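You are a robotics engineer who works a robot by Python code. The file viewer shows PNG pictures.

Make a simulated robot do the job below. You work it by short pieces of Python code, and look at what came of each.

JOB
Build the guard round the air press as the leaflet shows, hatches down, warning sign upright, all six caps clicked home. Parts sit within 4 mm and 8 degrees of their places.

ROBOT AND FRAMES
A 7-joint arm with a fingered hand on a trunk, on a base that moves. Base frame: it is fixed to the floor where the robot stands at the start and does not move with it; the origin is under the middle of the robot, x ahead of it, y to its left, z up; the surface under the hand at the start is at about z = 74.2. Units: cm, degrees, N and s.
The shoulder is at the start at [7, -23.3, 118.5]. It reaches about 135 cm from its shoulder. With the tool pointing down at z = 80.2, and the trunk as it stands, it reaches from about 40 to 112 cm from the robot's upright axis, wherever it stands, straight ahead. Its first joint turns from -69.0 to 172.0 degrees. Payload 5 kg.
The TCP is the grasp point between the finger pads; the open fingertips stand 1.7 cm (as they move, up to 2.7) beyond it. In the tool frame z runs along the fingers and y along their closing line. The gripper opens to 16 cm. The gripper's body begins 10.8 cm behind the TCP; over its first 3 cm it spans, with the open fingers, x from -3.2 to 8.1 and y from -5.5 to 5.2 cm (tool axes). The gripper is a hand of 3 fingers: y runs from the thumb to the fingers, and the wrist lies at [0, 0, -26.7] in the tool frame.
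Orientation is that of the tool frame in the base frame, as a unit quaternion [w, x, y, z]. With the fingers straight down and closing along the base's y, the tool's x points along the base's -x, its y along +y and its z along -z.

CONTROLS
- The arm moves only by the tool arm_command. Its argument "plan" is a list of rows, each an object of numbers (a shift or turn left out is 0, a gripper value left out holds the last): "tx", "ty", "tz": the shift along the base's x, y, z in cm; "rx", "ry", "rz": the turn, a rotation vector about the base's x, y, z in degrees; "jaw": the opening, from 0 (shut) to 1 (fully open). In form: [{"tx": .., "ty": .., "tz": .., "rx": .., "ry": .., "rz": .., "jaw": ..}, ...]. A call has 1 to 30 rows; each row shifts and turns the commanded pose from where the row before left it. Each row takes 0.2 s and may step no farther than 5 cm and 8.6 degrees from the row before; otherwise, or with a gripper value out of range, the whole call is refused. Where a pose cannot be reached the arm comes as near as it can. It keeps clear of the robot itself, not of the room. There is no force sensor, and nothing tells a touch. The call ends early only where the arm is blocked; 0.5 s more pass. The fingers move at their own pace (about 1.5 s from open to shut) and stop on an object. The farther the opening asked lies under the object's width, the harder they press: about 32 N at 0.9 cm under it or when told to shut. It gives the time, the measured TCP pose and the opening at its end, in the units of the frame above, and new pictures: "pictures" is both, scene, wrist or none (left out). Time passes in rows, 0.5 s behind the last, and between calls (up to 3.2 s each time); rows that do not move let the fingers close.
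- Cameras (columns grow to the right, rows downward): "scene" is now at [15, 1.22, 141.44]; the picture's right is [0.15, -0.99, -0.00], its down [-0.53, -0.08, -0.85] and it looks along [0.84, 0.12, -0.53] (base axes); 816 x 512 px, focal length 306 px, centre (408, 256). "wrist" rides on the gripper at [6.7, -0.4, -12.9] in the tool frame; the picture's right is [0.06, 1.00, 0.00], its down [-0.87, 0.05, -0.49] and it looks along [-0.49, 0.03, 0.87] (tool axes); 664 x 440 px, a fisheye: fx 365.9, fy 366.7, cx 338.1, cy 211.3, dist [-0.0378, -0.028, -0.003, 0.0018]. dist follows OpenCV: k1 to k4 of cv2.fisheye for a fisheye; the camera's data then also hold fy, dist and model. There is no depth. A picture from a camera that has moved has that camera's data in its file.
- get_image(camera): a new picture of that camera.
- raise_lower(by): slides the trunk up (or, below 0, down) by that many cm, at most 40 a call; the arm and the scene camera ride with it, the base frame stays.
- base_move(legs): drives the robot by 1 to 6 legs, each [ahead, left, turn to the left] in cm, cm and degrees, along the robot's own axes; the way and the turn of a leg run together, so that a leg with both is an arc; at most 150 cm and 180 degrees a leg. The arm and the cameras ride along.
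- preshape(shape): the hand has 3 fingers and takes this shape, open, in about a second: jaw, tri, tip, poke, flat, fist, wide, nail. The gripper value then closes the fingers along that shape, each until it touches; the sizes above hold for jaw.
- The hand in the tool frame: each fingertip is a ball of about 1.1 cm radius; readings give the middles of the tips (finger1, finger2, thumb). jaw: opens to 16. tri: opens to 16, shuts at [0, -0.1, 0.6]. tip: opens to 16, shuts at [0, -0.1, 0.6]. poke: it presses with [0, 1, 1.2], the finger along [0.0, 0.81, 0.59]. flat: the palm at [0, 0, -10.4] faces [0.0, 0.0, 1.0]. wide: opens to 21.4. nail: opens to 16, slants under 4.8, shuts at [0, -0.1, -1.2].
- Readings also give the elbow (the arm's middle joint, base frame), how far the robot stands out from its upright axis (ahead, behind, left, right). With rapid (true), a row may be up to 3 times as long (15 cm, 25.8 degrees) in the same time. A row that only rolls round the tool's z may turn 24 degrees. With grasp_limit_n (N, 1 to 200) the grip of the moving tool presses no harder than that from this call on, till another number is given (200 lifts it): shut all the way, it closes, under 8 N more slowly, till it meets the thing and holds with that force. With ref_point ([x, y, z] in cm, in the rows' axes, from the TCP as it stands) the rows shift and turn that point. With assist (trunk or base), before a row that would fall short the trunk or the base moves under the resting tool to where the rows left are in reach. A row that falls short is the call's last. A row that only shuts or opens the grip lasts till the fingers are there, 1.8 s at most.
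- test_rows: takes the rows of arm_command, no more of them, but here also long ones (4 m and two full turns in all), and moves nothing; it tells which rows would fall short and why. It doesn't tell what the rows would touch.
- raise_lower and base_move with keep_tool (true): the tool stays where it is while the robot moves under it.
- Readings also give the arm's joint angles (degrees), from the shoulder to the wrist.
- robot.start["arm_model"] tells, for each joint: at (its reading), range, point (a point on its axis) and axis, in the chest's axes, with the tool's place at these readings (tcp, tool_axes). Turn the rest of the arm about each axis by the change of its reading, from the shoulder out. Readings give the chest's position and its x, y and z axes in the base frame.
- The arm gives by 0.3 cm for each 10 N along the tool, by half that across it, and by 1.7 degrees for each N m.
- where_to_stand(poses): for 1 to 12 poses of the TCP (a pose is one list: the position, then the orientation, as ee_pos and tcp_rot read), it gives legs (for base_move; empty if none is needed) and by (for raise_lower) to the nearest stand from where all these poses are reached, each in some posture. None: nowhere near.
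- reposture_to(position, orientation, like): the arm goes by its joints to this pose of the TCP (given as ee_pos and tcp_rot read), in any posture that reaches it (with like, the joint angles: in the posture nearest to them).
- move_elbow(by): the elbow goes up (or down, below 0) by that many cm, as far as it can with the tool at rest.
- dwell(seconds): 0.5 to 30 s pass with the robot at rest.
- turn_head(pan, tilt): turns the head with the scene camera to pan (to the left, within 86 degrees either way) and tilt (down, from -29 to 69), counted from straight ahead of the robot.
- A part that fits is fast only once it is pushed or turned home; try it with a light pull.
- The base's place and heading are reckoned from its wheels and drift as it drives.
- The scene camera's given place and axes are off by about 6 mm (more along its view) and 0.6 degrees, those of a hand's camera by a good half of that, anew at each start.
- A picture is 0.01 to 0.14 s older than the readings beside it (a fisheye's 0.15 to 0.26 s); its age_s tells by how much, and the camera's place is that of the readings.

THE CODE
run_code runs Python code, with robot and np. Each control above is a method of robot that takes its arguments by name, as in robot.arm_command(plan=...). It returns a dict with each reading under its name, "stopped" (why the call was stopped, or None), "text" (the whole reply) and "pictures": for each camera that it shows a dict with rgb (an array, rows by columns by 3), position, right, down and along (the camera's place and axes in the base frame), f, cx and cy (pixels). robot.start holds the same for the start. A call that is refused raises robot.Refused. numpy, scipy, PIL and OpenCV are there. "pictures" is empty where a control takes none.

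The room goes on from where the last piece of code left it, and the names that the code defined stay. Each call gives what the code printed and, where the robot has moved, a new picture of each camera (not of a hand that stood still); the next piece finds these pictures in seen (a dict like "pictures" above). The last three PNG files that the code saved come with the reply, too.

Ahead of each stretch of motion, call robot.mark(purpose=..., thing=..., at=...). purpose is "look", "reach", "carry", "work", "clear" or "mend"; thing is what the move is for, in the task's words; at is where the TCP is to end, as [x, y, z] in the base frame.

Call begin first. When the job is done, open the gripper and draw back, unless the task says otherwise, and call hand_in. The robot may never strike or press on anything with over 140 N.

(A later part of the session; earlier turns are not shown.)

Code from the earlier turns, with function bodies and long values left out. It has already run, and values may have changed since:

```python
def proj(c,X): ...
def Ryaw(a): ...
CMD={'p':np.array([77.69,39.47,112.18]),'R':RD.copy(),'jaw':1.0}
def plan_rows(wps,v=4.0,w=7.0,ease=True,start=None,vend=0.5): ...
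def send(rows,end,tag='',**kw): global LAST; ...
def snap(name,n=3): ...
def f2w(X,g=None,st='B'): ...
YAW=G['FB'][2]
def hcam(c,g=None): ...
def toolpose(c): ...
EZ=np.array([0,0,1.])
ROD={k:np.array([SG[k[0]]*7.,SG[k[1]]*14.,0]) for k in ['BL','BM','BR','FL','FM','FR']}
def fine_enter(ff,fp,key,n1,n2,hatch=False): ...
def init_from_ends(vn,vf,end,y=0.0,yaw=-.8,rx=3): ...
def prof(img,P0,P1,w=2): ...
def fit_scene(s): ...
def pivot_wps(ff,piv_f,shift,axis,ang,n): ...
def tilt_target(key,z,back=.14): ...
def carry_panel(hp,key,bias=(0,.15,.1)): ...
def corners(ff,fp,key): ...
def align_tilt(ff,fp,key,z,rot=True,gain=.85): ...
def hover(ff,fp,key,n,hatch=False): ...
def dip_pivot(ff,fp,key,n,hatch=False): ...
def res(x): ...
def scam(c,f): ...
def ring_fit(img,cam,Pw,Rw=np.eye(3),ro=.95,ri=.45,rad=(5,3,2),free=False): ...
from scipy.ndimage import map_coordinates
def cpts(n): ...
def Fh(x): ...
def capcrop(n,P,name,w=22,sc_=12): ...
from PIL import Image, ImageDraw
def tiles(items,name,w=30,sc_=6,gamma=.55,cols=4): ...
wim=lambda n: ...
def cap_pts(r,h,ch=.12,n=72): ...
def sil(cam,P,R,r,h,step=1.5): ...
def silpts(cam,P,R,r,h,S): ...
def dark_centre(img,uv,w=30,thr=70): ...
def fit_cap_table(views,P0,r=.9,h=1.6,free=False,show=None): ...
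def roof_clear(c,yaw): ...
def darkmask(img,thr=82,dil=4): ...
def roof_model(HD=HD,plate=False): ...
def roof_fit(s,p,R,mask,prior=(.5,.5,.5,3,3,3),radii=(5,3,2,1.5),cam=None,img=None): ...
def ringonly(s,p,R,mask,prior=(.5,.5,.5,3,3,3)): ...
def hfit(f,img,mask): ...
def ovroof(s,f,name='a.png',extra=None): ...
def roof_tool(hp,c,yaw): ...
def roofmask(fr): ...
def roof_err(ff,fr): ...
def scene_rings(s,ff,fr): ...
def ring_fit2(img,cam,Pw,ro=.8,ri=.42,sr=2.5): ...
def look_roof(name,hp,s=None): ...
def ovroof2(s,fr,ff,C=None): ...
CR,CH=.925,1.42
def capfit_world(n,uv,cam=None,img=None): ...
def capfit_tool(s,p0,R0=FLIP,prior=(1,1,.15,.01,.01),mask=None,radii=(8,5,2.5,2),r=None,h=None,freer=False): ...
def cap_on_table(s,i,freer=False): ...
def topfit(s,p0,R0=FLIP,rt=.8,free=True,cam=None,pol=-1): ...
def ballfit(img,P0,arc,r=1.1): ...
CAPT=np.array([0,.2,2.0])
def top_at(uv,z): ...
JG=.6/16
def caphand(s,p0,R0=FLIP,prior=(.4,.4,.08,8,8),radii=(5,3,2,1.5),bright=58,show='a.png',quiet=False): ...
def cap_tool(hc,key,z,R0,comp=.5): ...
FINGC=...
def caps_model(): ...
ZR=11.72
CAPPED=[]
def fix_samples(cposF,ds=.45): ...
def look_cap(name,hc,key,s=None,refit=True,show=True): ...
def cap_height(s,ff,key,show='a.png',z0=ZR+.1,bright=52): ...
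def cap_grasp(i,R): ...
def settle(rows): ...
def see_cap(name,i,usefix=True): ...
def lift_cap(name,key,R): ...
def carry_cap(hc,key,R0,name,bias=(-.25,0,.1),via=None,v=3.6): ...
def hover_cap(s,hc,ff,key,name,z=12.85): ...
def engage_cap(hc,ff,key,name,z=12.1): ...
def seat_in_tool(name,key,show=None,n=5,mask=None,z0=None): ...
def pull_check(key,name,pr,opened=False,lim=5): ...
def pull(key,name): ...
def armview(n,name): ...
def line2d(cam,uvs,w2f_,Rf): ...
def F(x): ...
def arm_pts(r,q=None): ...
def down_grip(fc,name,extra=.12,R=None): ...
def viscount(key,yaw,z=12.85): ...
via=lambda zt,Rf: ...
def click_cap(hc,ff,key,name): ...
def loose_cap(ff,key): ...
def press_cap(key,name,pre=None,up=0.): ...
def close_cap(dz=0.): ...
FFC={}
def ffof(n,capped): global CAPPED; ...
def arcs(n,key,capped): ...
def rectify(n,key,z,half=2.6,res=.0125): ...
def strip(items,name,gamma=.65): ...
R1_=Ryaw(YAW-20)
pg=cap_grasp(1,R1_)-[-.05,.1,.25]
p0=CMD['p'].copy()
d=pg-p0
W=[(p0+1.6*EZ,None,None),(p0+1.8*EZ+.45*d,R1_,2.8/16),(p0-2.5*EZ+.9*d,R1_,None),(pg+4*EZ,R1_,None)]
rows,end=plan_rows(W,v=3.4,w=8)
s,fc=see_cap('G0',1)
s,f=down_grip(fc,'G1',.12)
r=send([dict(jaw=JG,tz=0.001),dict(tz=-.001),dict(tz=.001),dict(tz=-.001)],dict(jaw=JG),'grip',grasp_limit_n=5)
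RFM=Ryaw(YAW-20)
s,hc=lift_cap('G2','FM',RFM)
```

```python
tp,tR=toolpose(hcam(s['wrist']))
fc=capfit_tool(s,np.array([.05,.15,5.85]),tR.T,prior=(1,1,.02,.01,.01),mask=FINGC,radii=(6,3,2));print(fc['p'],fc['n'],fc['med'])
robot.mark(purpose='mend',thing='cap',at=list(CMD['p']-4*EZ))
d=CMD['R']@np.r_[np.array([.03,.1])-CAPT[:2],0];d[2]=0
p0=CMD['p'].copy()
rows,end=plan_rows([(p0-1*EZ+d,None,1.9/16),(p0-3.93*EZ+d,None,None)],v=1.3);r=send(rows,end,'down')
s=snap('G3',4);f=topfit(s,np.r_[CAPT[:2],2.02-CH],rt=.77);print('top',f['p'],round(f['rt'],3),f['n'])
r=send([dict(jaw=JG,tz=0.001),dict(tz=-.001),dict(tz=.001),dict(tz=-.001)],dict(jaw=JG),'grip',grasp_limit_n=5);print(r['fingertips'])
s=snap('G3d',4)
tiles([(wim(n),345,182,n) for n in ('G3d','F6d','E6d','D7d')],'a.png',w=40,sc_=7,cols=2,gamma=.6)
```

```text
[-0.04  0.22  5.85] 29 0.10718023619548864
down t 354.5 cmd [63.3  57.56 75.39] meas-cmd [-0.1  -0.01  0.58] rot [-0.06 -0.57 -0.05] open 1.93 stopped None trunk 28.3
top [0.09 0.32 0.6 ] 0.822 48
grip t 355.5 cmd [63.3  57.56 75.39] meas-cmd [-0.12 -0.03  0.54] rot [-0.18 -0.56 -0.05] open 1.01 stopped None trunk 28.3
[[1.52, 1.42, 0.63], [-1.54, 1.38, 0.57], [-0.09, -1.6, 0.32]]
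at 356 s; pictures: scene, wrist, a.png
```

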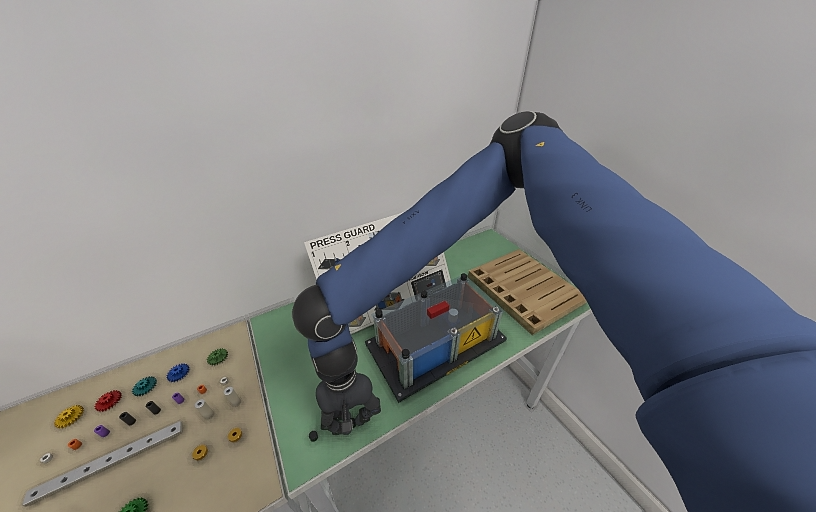

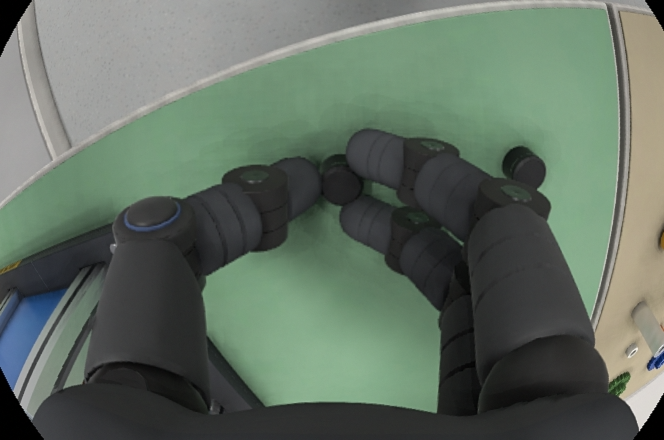

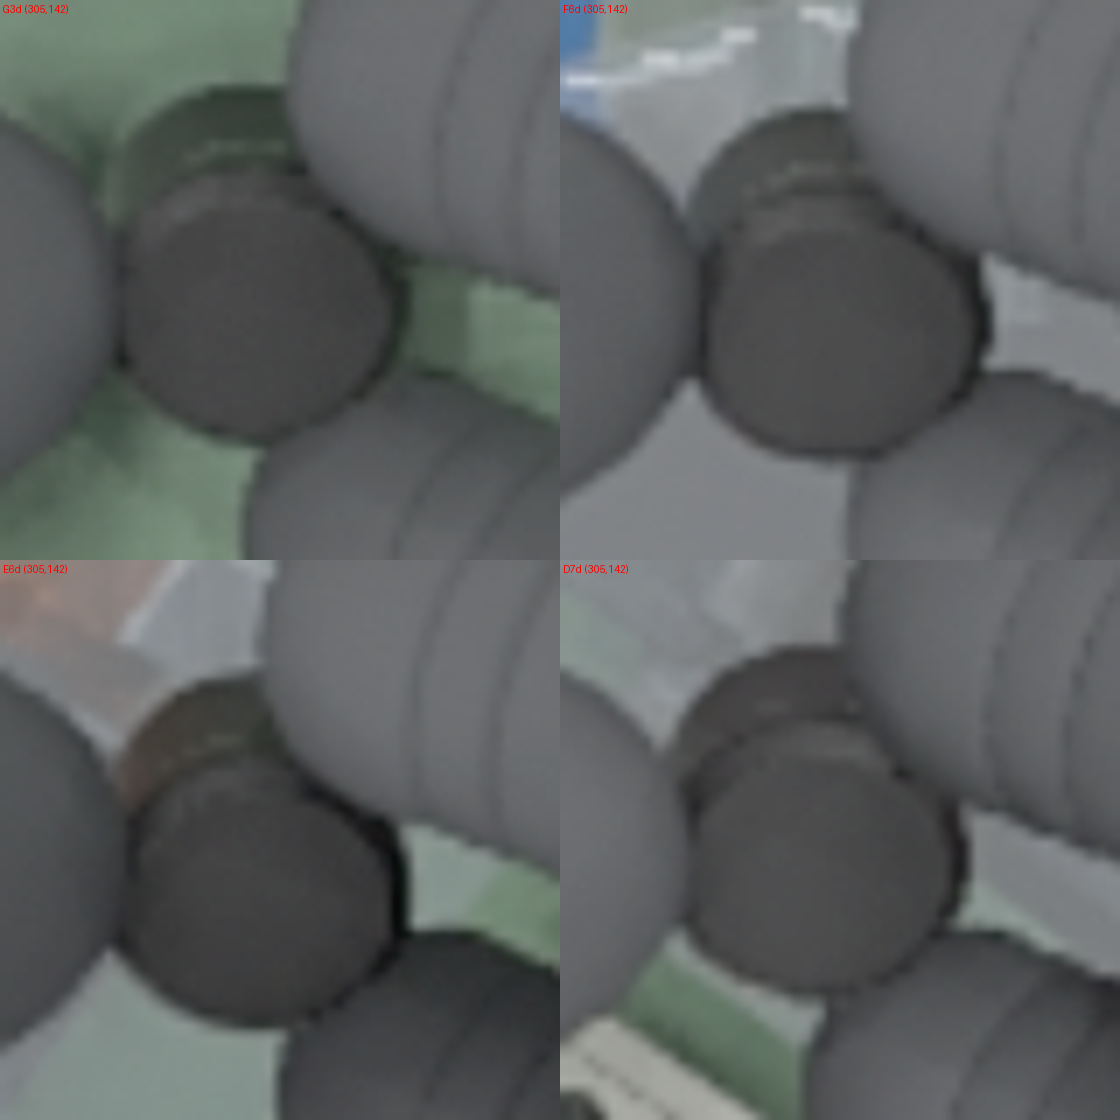

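```python
robot.mark(purpose='carry',thing='cap',at=list(f2w(ROD['FM']+[0,0,ZR])-RFM@CAPT))
r=send([dict(tz=.2),dict(tz=.2),dict(tz=.3),dict(tz=.8),dict(tz=1.2),dict(tz=1.3)],dict(p=CMD['p']+4*EZ),'lift');print(r['fingertips'])
s=snap('G4',6);hc=caphand(s,np.array([0,.25,2.0]))
```

```text
lift t 357.3 cmd [63.3  57.56 79.39] meas-cmd [0.   0.16 0.25] rot [-0.06 -0.57 -0.05] open 1.0 stopped None trunk 28.3
[[1.52, 1.42, 0.63], [-1.54, 1.38, 0.57], [-0.09, -1.6, 0.32]]
cap foot [0.02 0.17 2.  ] tilt [2.53 1.6 ] sd [0.06 0.02 0.08 2.17 3.79] 27 0.05
at 357 s; pictures: scene, wrist, a.png
```

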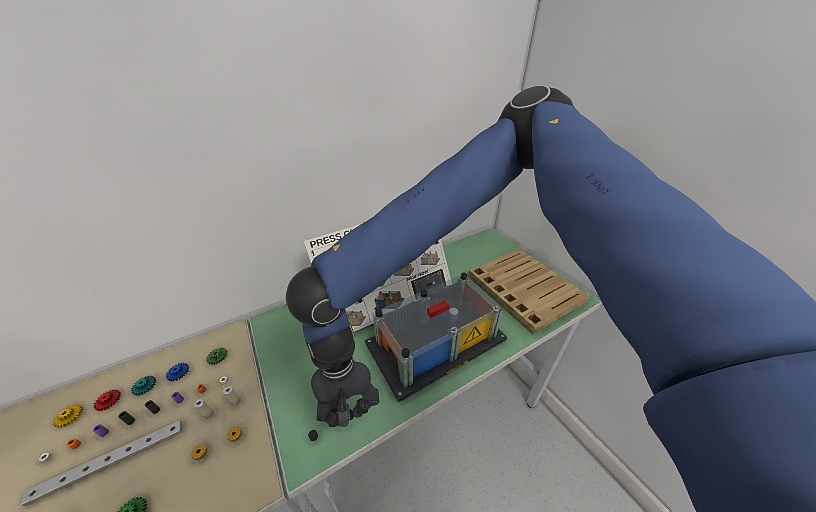

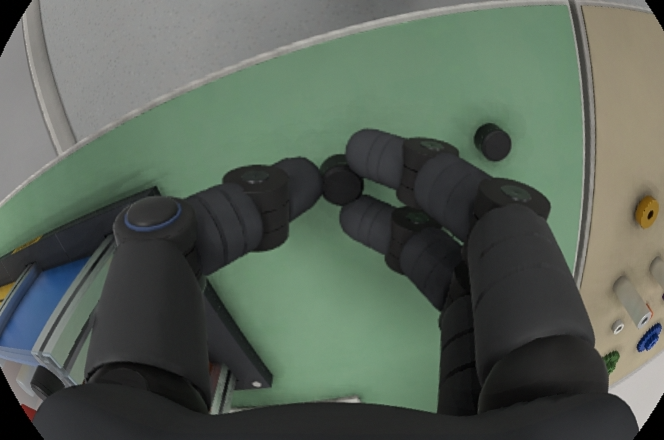

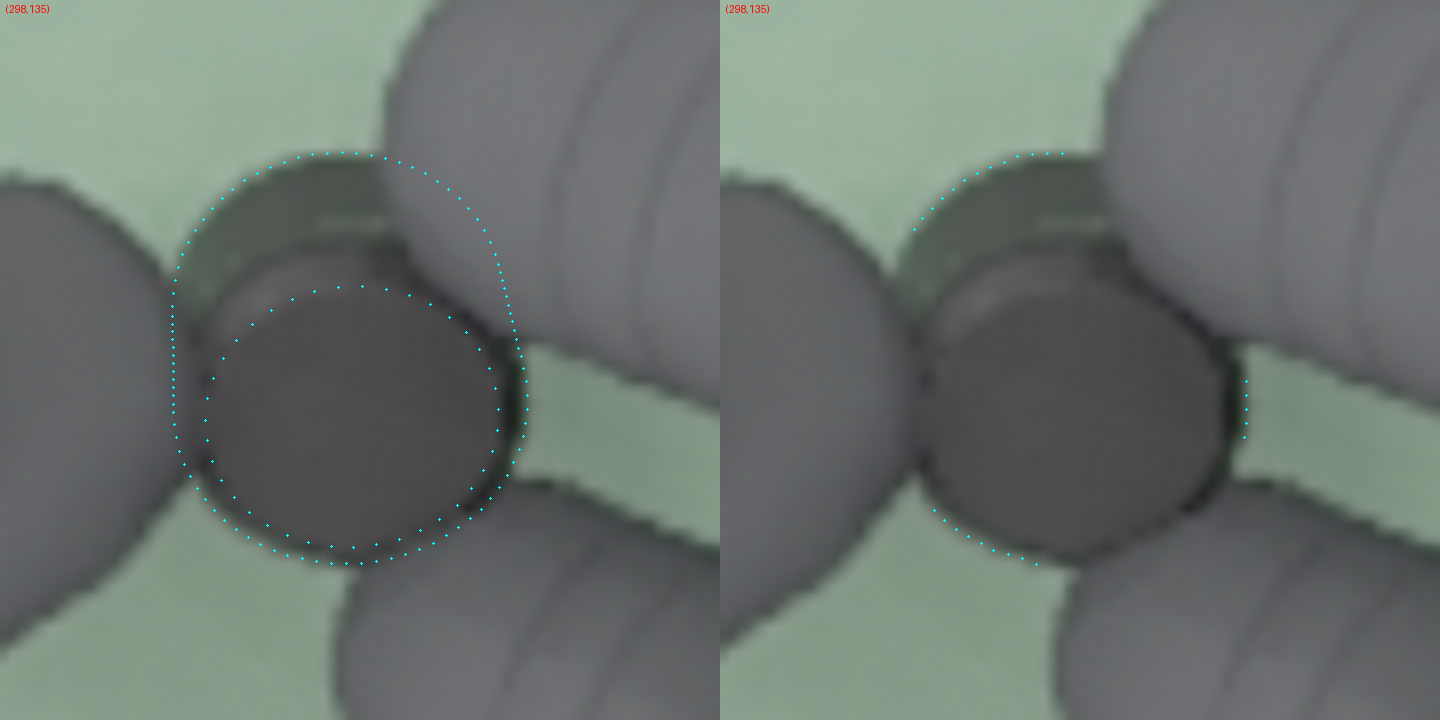

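```python
via=lambda zt,Rf:[(np.r_[f2w([-8.6,27.5,0])[:2],zt-4],None,None),(np.r_[f2w([-8.2,21.5,0])[:2],zt],Rf(.3),None)]
s,hc,ff=carry_cap(hc,'FM',RFM,'G5',bias=(-.02,.1,.35),via=via)
h2=caphand(s,hc['p'],hc['R'],prior=(.15,.15,.05,3,3),radii=(3,2,1.5),bright=52,show='b.png')
```

```text
overFM t 360.3 cmd [69.16 28.29 90.29] meas-cmd [-0.02  0.06  0.38] rot [ 0.04 -0.45  0.06] open 1.0 stopped None trunk 28.3
[[1.52, 1.42, 0.63], [-1.54, 1.38, 0.57], [-0.09, -1.6, 0.32]] [111.7, 37.9, -118.4, 124.9, -66.9, 4.7, 78.0] wall 31.41278987338204
fix [-0.13  0.17  0.04] sd [0.04 0.05 0.04] 196 0.26 tool-cmd [0.1  0.   0.28] | foot [ 0.12 -0.11 13.43] lean [0.77 0.85]
cap foot [0.02 0.18 1.99] tilt [2.96 2.02] sd [0.03 0.01 0.05 1.69 2.41] 27 0.04
at 360 s; pictures: scene, wrist, a.png, b.png
```

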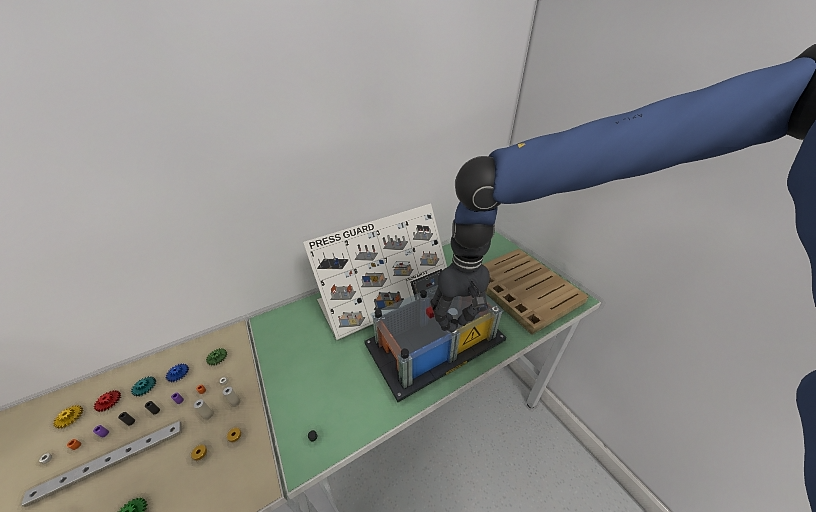

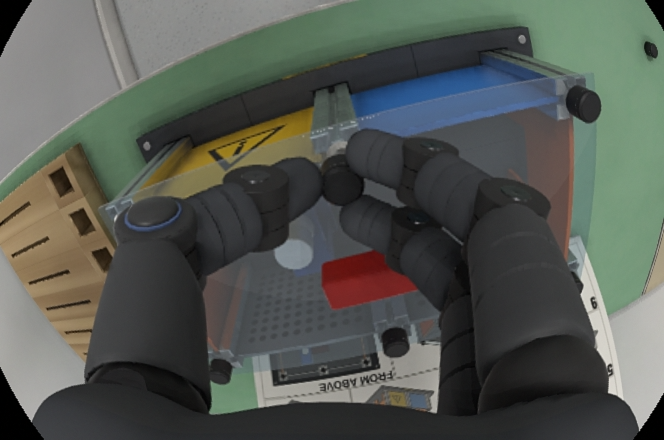

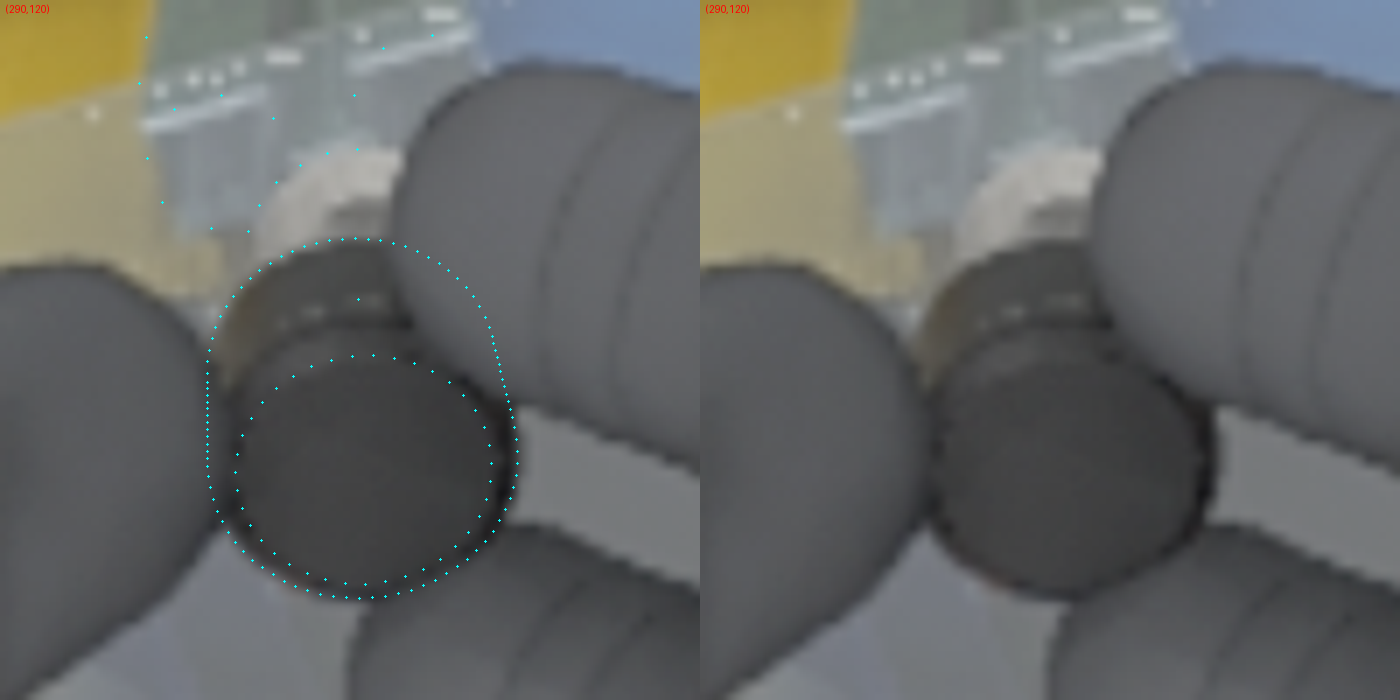

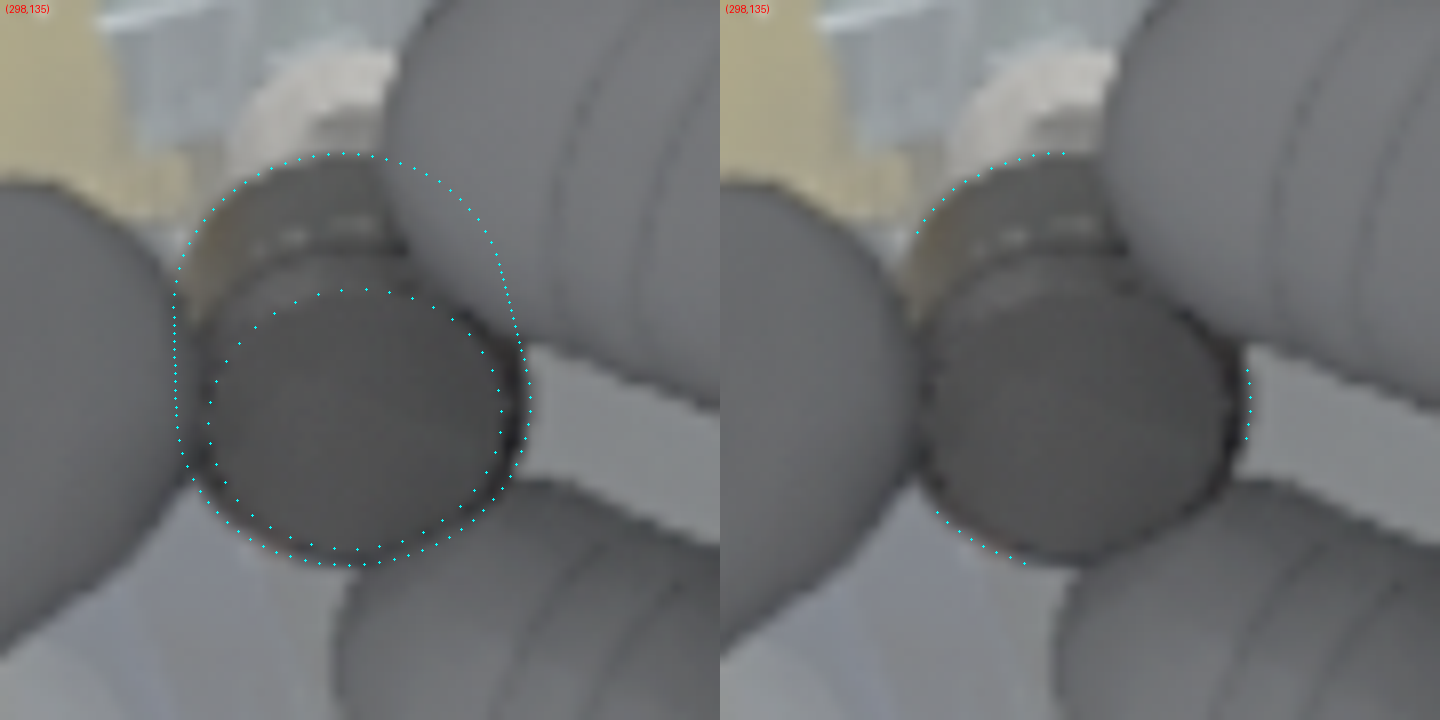

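```python
hc=h2
for k in ('FL','BM','BR'): cap_height(s,ff,k,None,z0=ZR)
s,hc,ff=hover_cap(s,hc,ff,'FM','G6',z=12.9)
assert np.hypot(*ff['e'][:2])<.2 and ff['e'][2]>12.62
s,hc,ff=engage_cap(hc,ff,'FM','G7',z=12.15)
```

```text
FL cap offset [-0.    0.02  0.03] 100
BM cap offset [ 0.01 -0.01  0.1 ] 102
BR cap offset [-0.   -0.02  0.13] 77
err [ 0.12 -0.11 13.44]
hover t 361.0 cmd [69.02 28.38 89.75] meas-cmd [-0.19  0.07  0.26] rot [ 0.04 -0.45  0.06] open 1.0 stopped None trunk 28.3
[[1.52, 1.42, 0.63], [-1.54, 1.38, 0.57], [-0.09, -1.6, 0.32]]
fix [ 0.06 -0.03 -0.01] sd [0.05 0.05 0.04] 182 0.3 tool-cmd [-0.05  0.02  0.32] | foot [-0.15  0.04 12.94] lean [1.36 1.11]
engage t 362.2 cmd [69.15 28.36 88.96] meas-cmd [-0.2   0.02  0.32] rot [ 0.04 -0.45  0.06] open 0.74 stopped None trunk 28.3
[[1.48, 1.27, 0.61], [-1.52, 1.29, 0.6], [0.01, -1.59, 0.43]]
fix [-0.02 -0.08 -0.09] sd [0.04 0.05 0.04] 188 0.32 tool-cmd [-0.11  0.05  0.36] | foot [-0.07  0.04 12.19] lean [1.21 1.19]
at 362 s; pictures: scene, wrist, a.png
```

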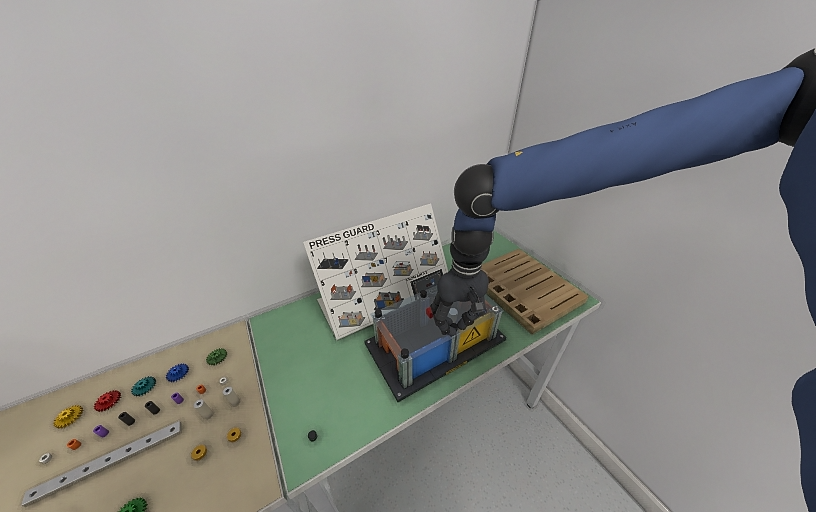

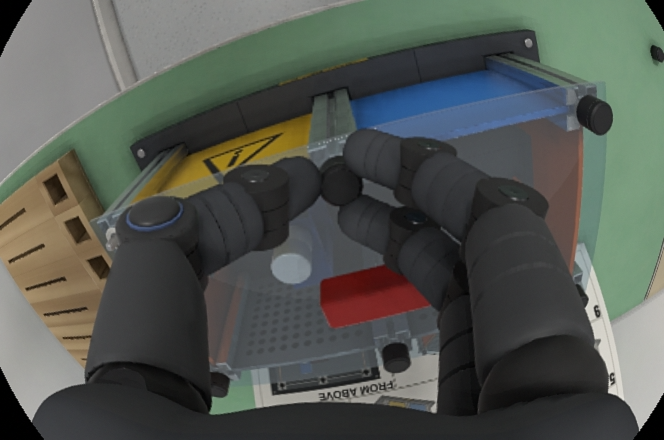

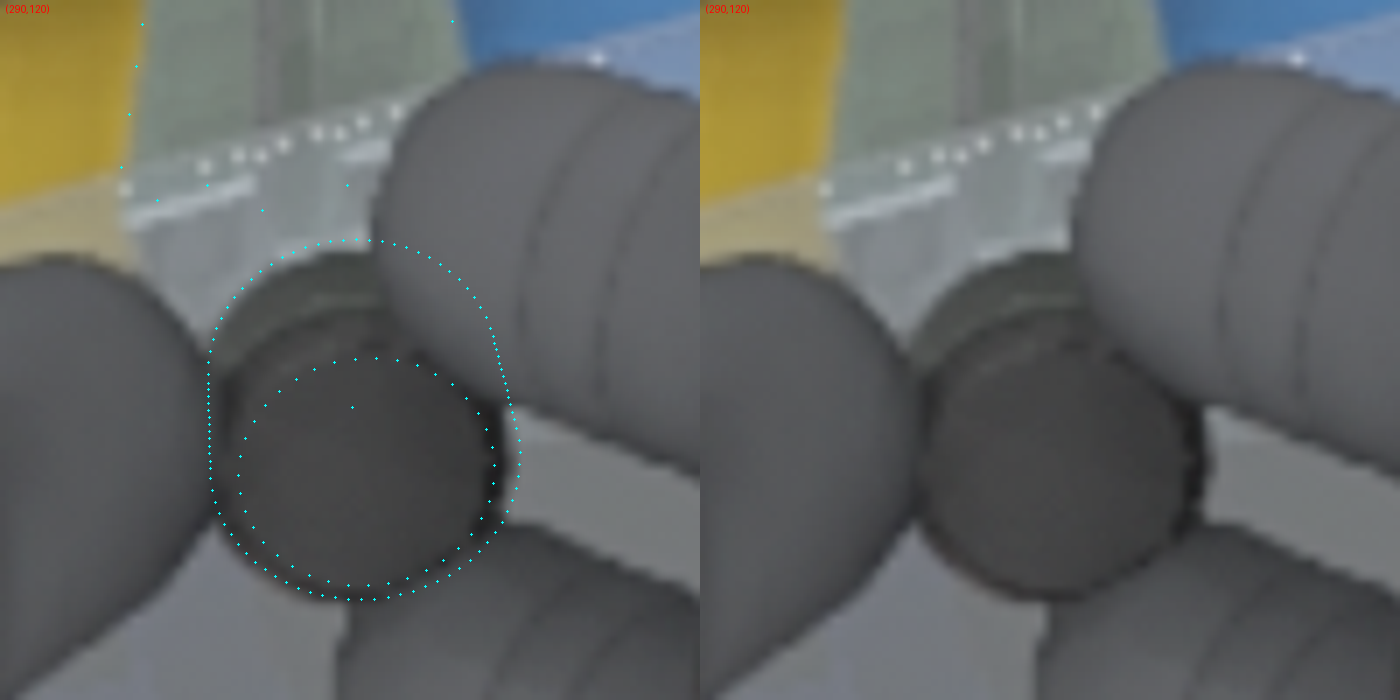

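```python
loose_cap(ff,'FM')
pr,x=press_cap('FM','G8')
```

```text
loose t 363.8 cmd [69.18 28.28 89.75] meas-cmd [-0.16  0.13  0.22] rot [ 0.16 -0.35  0.06] open 1.69 stopped None trunk 28.3
G8a seat in tool [0.02 0.15 3.02] tool-cmd [-0.08  0.1   0.13] 176
FM cap offset [ 0.01 -0.05  0.17] 89
click t 365.6 cmd [69.18 28.28 88.59] meas-cmd [-0.09  0.03  1.1 ] rot [ 0.15 -0.47  0.06] open 0.0 stopped None trunk 28.3
[[1.5, 0.78, 0.59], [-1.49, 0.84, 0.6], [0.02, -1.04, 0.49]]
G8b seat in tool [0.07 0.17 2.81] tool-cmd [-0.04  0.07  1.08] 172
FM cap offset [ 0.   -0.    0.09] 13
reopen t 367.5 cmd [69.15 28.22 88.66] meas-cmd [-0.08  0.02  0.3 ] rot [ 0.05 -0.34  0.06] open 1.93 stopped None trunk 28.3
light t 369.0 cmd [69.15 28.22 88.66] meas-cmd [-0.08  0.05  0.28] rot [ 0.05 -0.34  0.06] open 1.05 stopped None trunk 28.3
[[1.5, 1.46, 0.61], [-1.47, 1.49, 0.62], [-0.03, -1.56, 0.49]]
G8d seat in tool [0.04 0.25 2.06] tool-cmd [-0.02  0.08  0.26] 168
FM cap offset [ 0.01 -0.02  0.12] 35
at 369 s; pictures: scene, wrist, c.png, b.png
```

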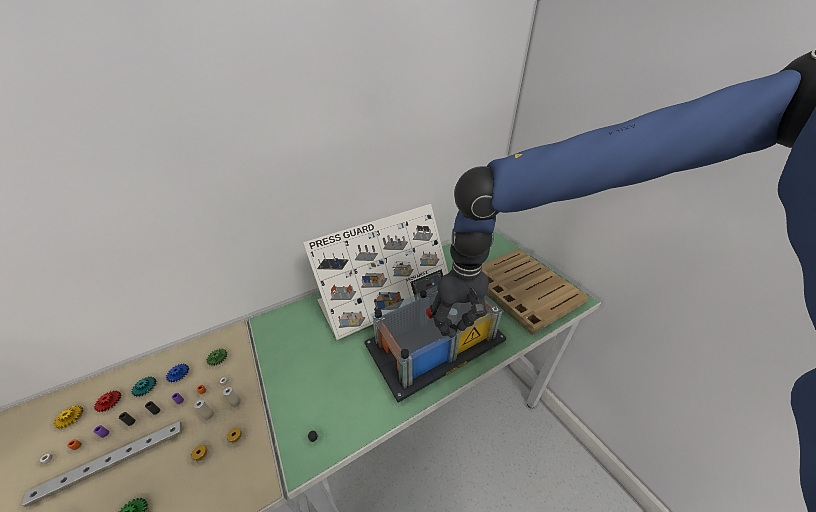

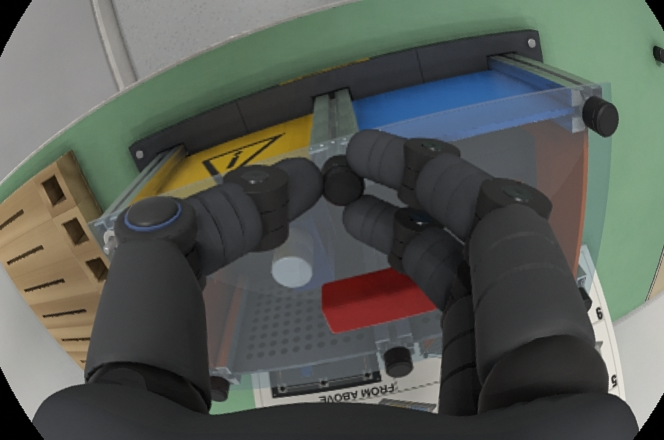

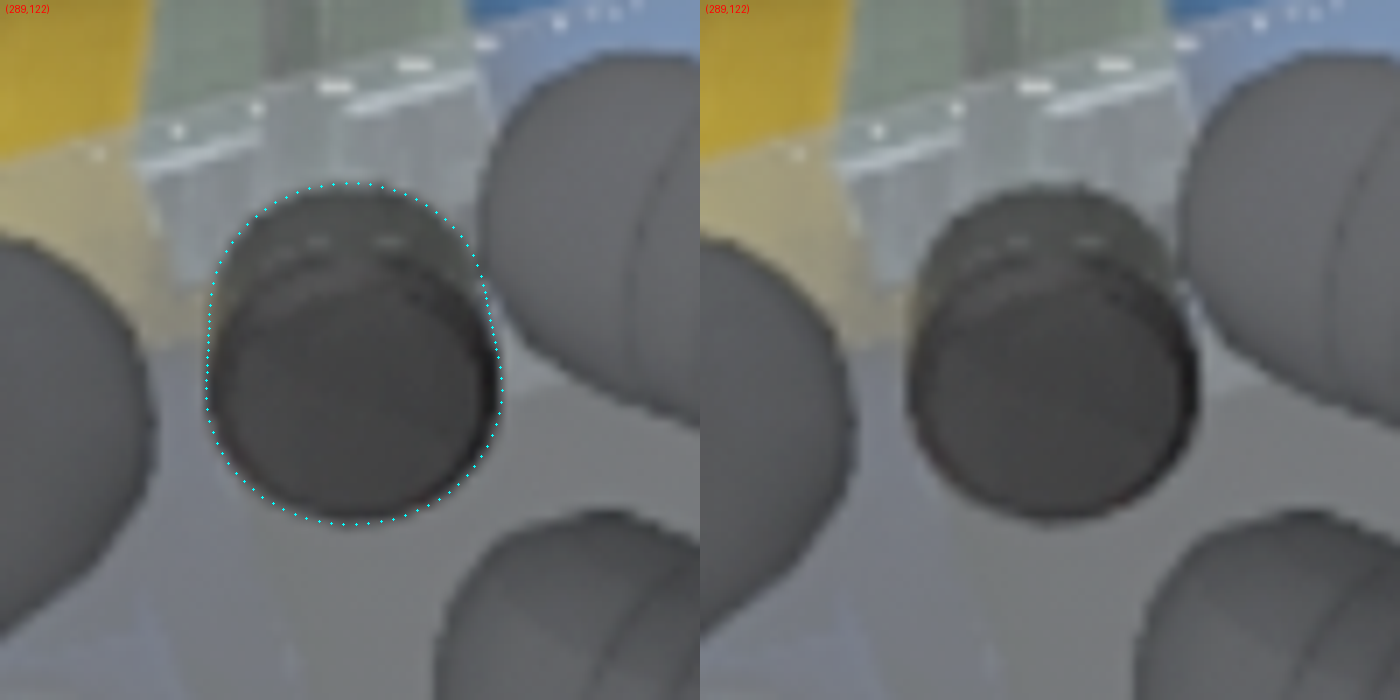

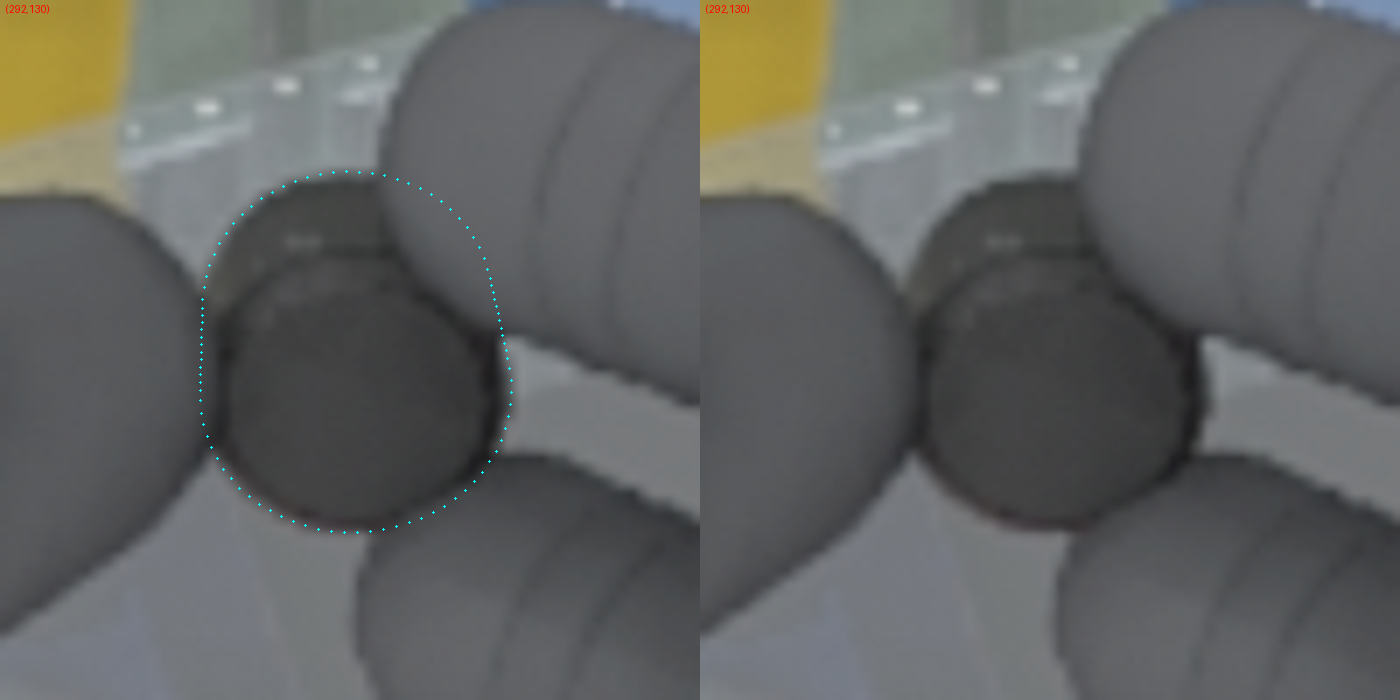

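```python
pr,x=pull('FM','G8')
```

```text
pull t 370.3 cmd [69.15 28.22 89.56] meas-cmd [-0.2   0.13  0.23] rot [ 0.05 -0.34  0.06] open 0.72 stopped None trunk 28.3
[[1.51, 1.12, 0.49], [-1.43, 1.09, 0.51], [0.0, -1.29, 0.36]]
G8e seat in tool [0.04 0.27 2.92] tool-cmd [-0.05  0.05  0.22] 172
FM cap offset [ 0.01 -0.    0.11] 27
at 370 s; pictures: scene, wrist, a.png
```

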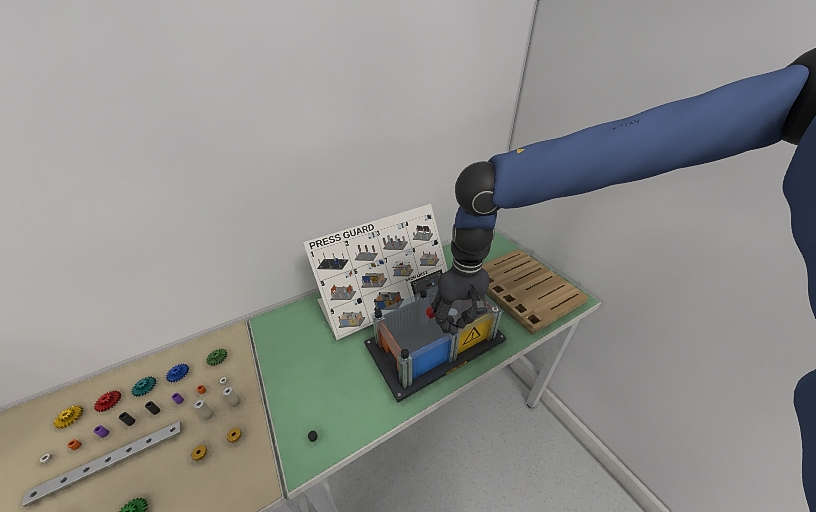

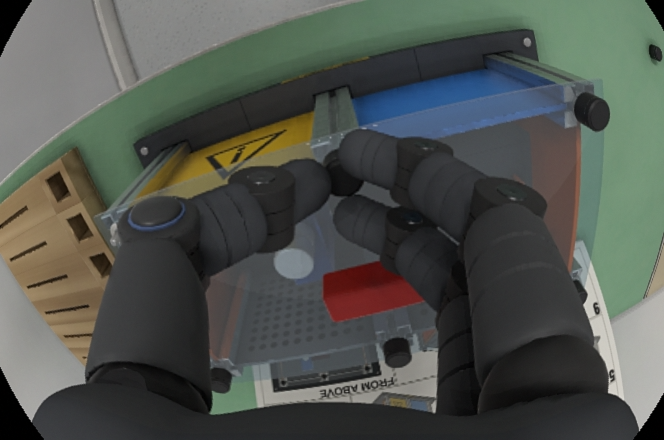

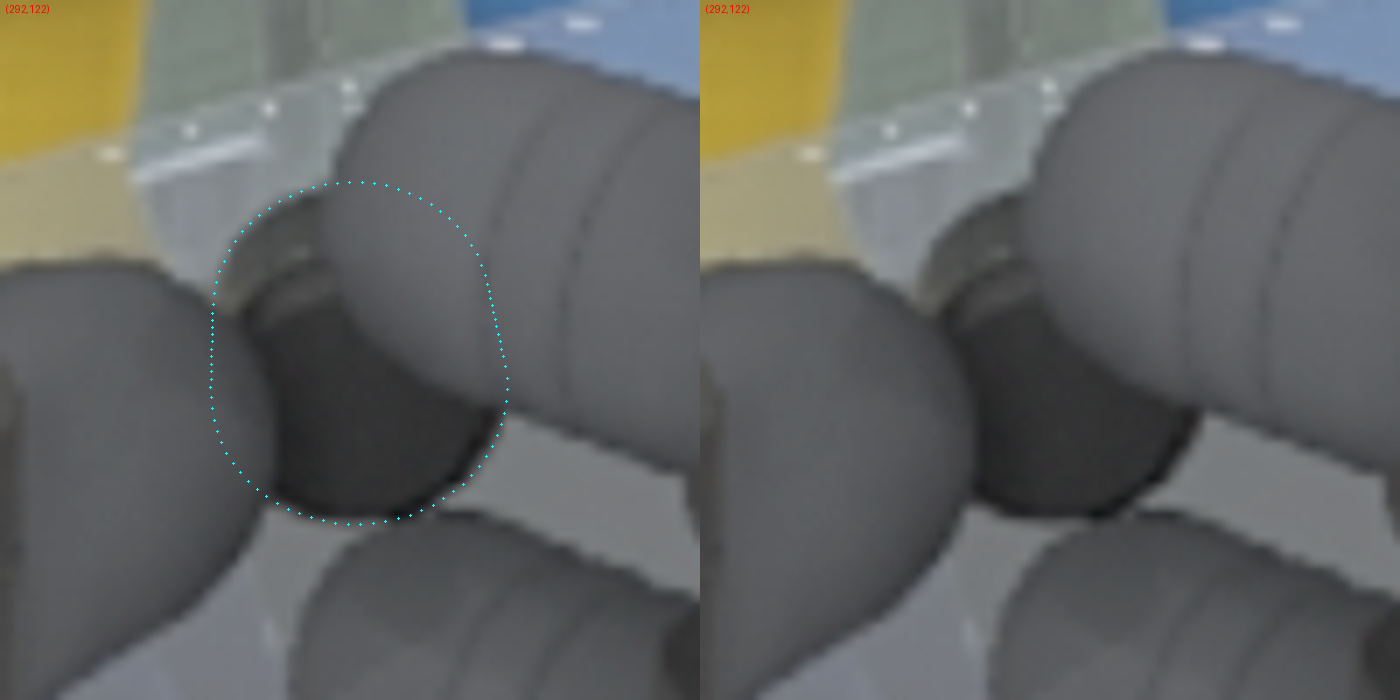

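```python
CAPPED.append('FM')
R0_=Ryaw(YAW-15);pg=cap_grasp(0,R0_)-[-.05,.08,.3]
robot.mark(purpose='reach',thing='cap',at=list(pg))
p0=CMD['p'].copy();zt=p0[2]+2.2
W=[(p0+1.7*EZ,None,None),(np.r_[f2w([-7.1,5,0])[:2],zt],None,None),(np.r_[f2w([-7.2,21,0])[:2],zt],R0_,2.8/16),(f2w([-7.25,35,9.5]),R0_,None),(pg+4*EZ,R0_,None)]
rows,end=plan_rows(W,v=4.2,w=8);r=send(settle(rows),end,'precap',grasp_limit_n=10);print(r['fingertips'],r['joint angles'])
s,fc=see_cap('H0',0,usefix=False)
```

```text
precap t 373.3 cmd [63.81 66.23 79.47] meas-cmd [-0.23 -0.    0.38] rot [-0.04 -0.57 -0.1 ] open 2.87 stopped None trunk 28.3
[[1.48, 2.54, 0.64], [-1.51, 2.33, 0.62], [-0.05, -2.69, 0.5]] [99.3, -4.1, -112.9, 119.4, -65.2, -3.8, 110.3]
cap pred [-0.07  0.09  6.11] found [-0.14  0.16  6.11] 82 0.17 by size [-0.1   0.16  6.  ] tool-cmd [-0.15  0.2   0.41]
at 373 s; pictures: scene, wrist, a.png
```

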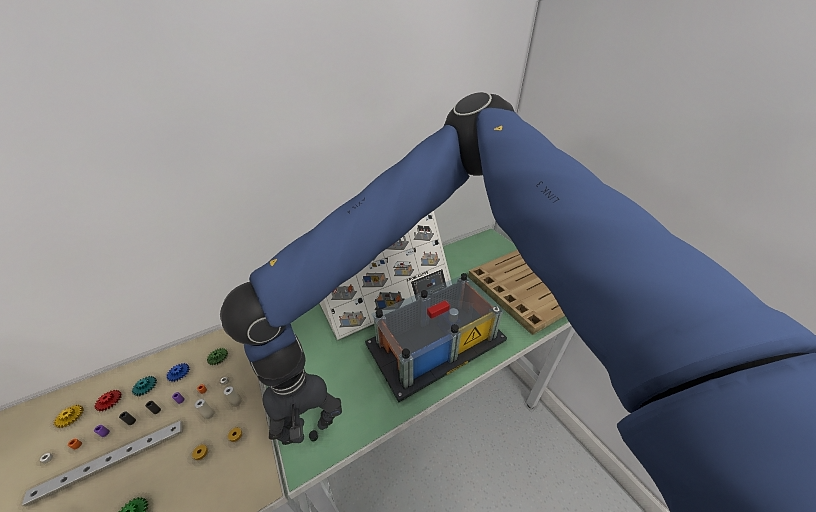

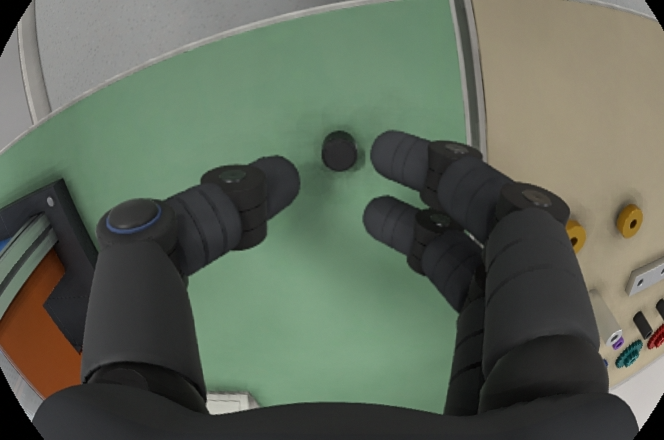

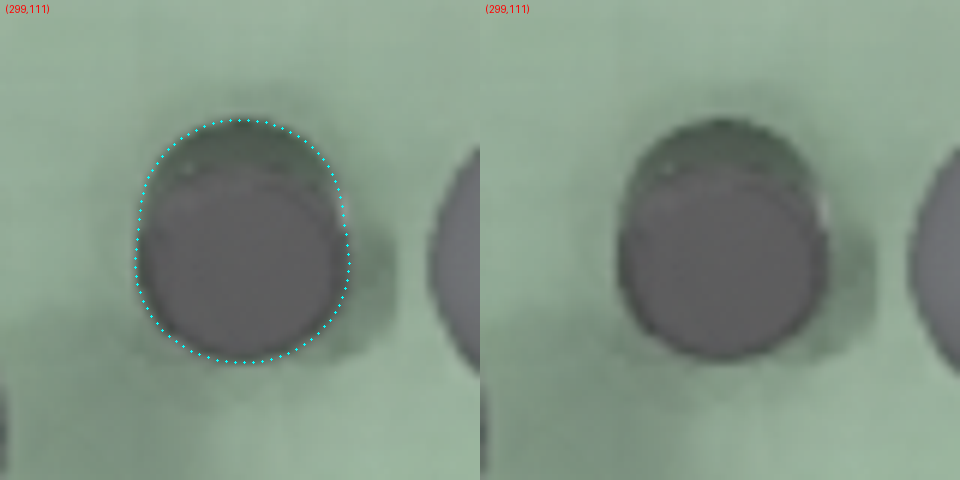

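```python
fc['p']=np.array([-.12,.16,6.05])
s,f=down_grip(fc,'H1',.12)
assert np.abs(f['p'][:2]-CAPT[:2]).max()<.3
r=send([dict(jaw=JG,tz=.001),dict(tz=-.001),dict(tz=.001),dict(tz=-.001),dict(tx=0.)],dict(jaw=JG),'grip',grasp_limit_n=8.5);t=r['fingertips'];print(t)
assert (t[0][1]+t[1][1])/2-t[2][1]<3.15
RFR=Ryaw(YAW-10)
s,hc=lift_cap('H2','FR',RFR)
```

```text
down t 374.4 cmd [63.92 66.18 75.3 ] meas-cmd [-0.18  0.15  0.56] rot [-0.03 -0.46 -0.1 ] open 2.94 stopped None trunk 28.3
extra z error 0.18000000000000682
top [0.1  0.17 0.6 ] 0.821 48
grip t 376.4 cmd [63.92 66.18 75.3 ] meas-cmd [-0.12  0.05  0.37] rot [ 0.09 -0.46 -0.1 ] open 1.36 stopped None trunk 28.3
[[1.47, 1.55, 0.5], [-1.48, 1.47, 0.55], [-0.05, -1.51, 0.3]]
lift t 378.2 cmd [63.92 66.18 79.3 ] meas-cmd [-0.14  0.08  0.17] rot [-0.03 -0.46 -0.1 ] open 1.31 stopped None trunk 28.3
[[1.47, 1.55, 0.5], [-1.48, 1.47, 0.55], [-0.05, -1.51, 0.3]]
cap foot [0.03 0.25 1.99] tilt [2.22 1.99] sd [0.06 0.02 0.08 2.07 3.95] 25 0.04
at 378 s; pictures: scene, wrist, a.png
```

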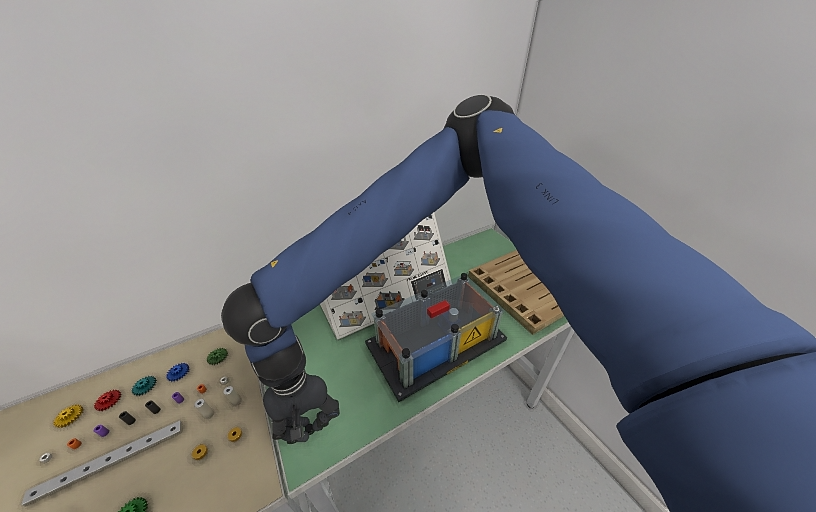

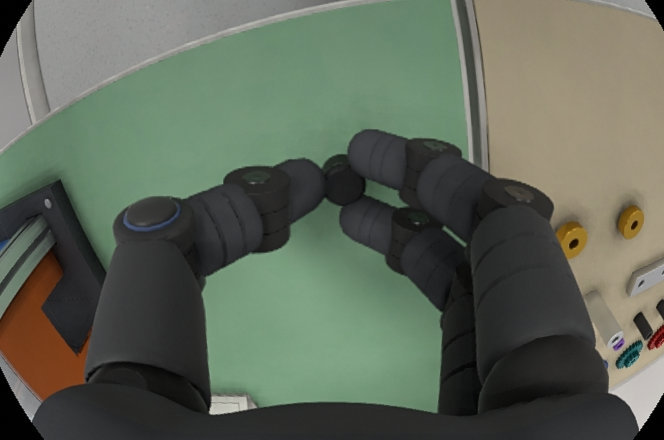

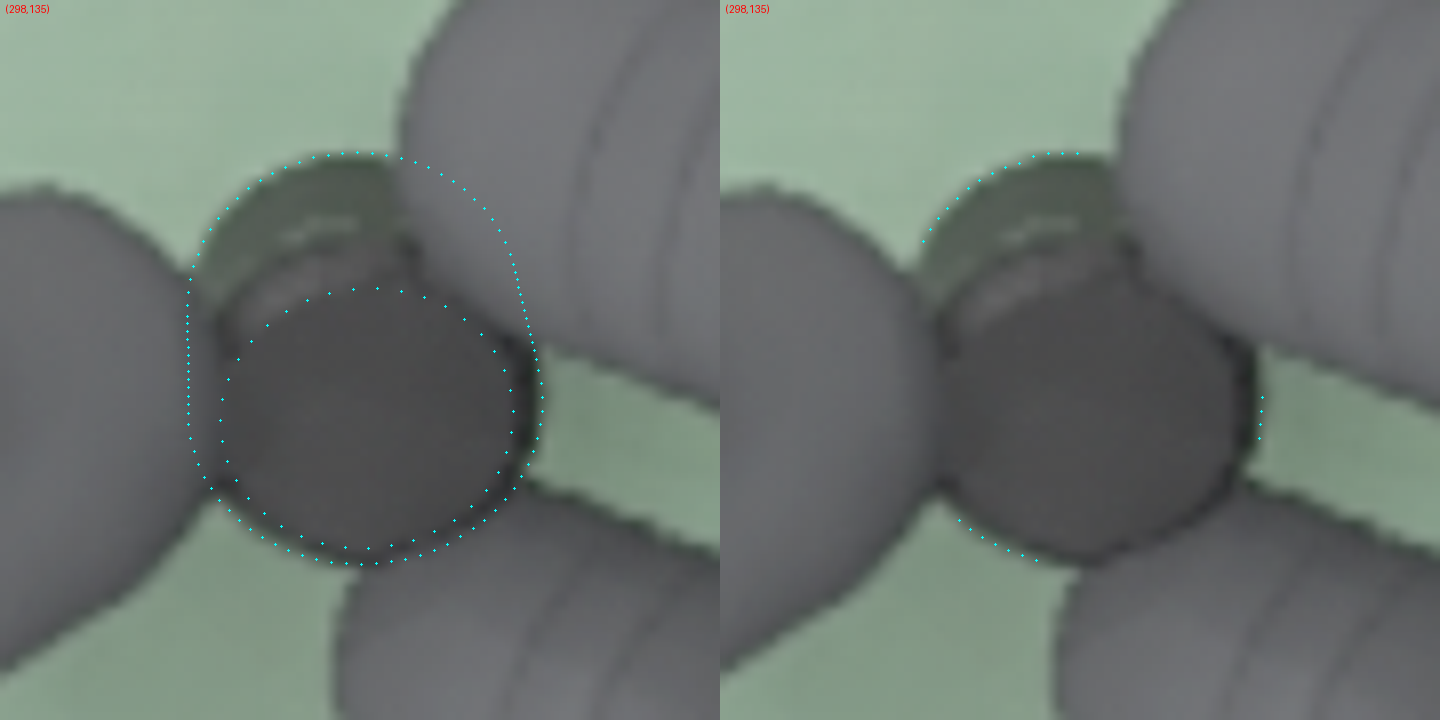

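```python
via=lambda zt,Rf:[(np.r_[f2w([-7.2,32,0])[:2],zt-4.5],None,None),(np.r_[f2w([-7.2,23,0])[:2],zt],Rf(.3),None)]
s,hc,ff=carry_cap(hc,'FR',RFR,'H3',bias=(-.05,.03,.25),via=via,v=4)
h2=caphand(s,hc['p'],hc['R'],prior=(.15,.15,.05,3,3),radii=(3,2,1.5),bright=52,show='b.png')
```

```text
overFR t 382.8 cmd [71.11 14.4  90.39] meas-cmd [-0.29  0.15  0.23] rot [-0.3  -0.58 -0.18] open 1.3 stopped None trunk 28.3
[[1.47, 1.55, 0.5], [-1.48, 1.47, 0.55], [-0.05, -1.51, 0.3]] [114.0, 47.6, -123.1, 117.1, -68.1, 6.6, 50.8] wall 27.722035743905632
fix [0.05 0.02 0.04] sd [0.05 0.05 0.05] 219 0.33 tool-cmd [-0.16  0.09  0.1 ] | foot [-0.08  0.06 13.35] lean [0.74 1.3 ]
cap foot [0.03 0.27 1.98] tilt [2.96 2.73] sd [0.04 0.02 0.05 1.85 2.82] 25 0.17
at 383 s; pictures: scene, wrist, a.png, b.png
```

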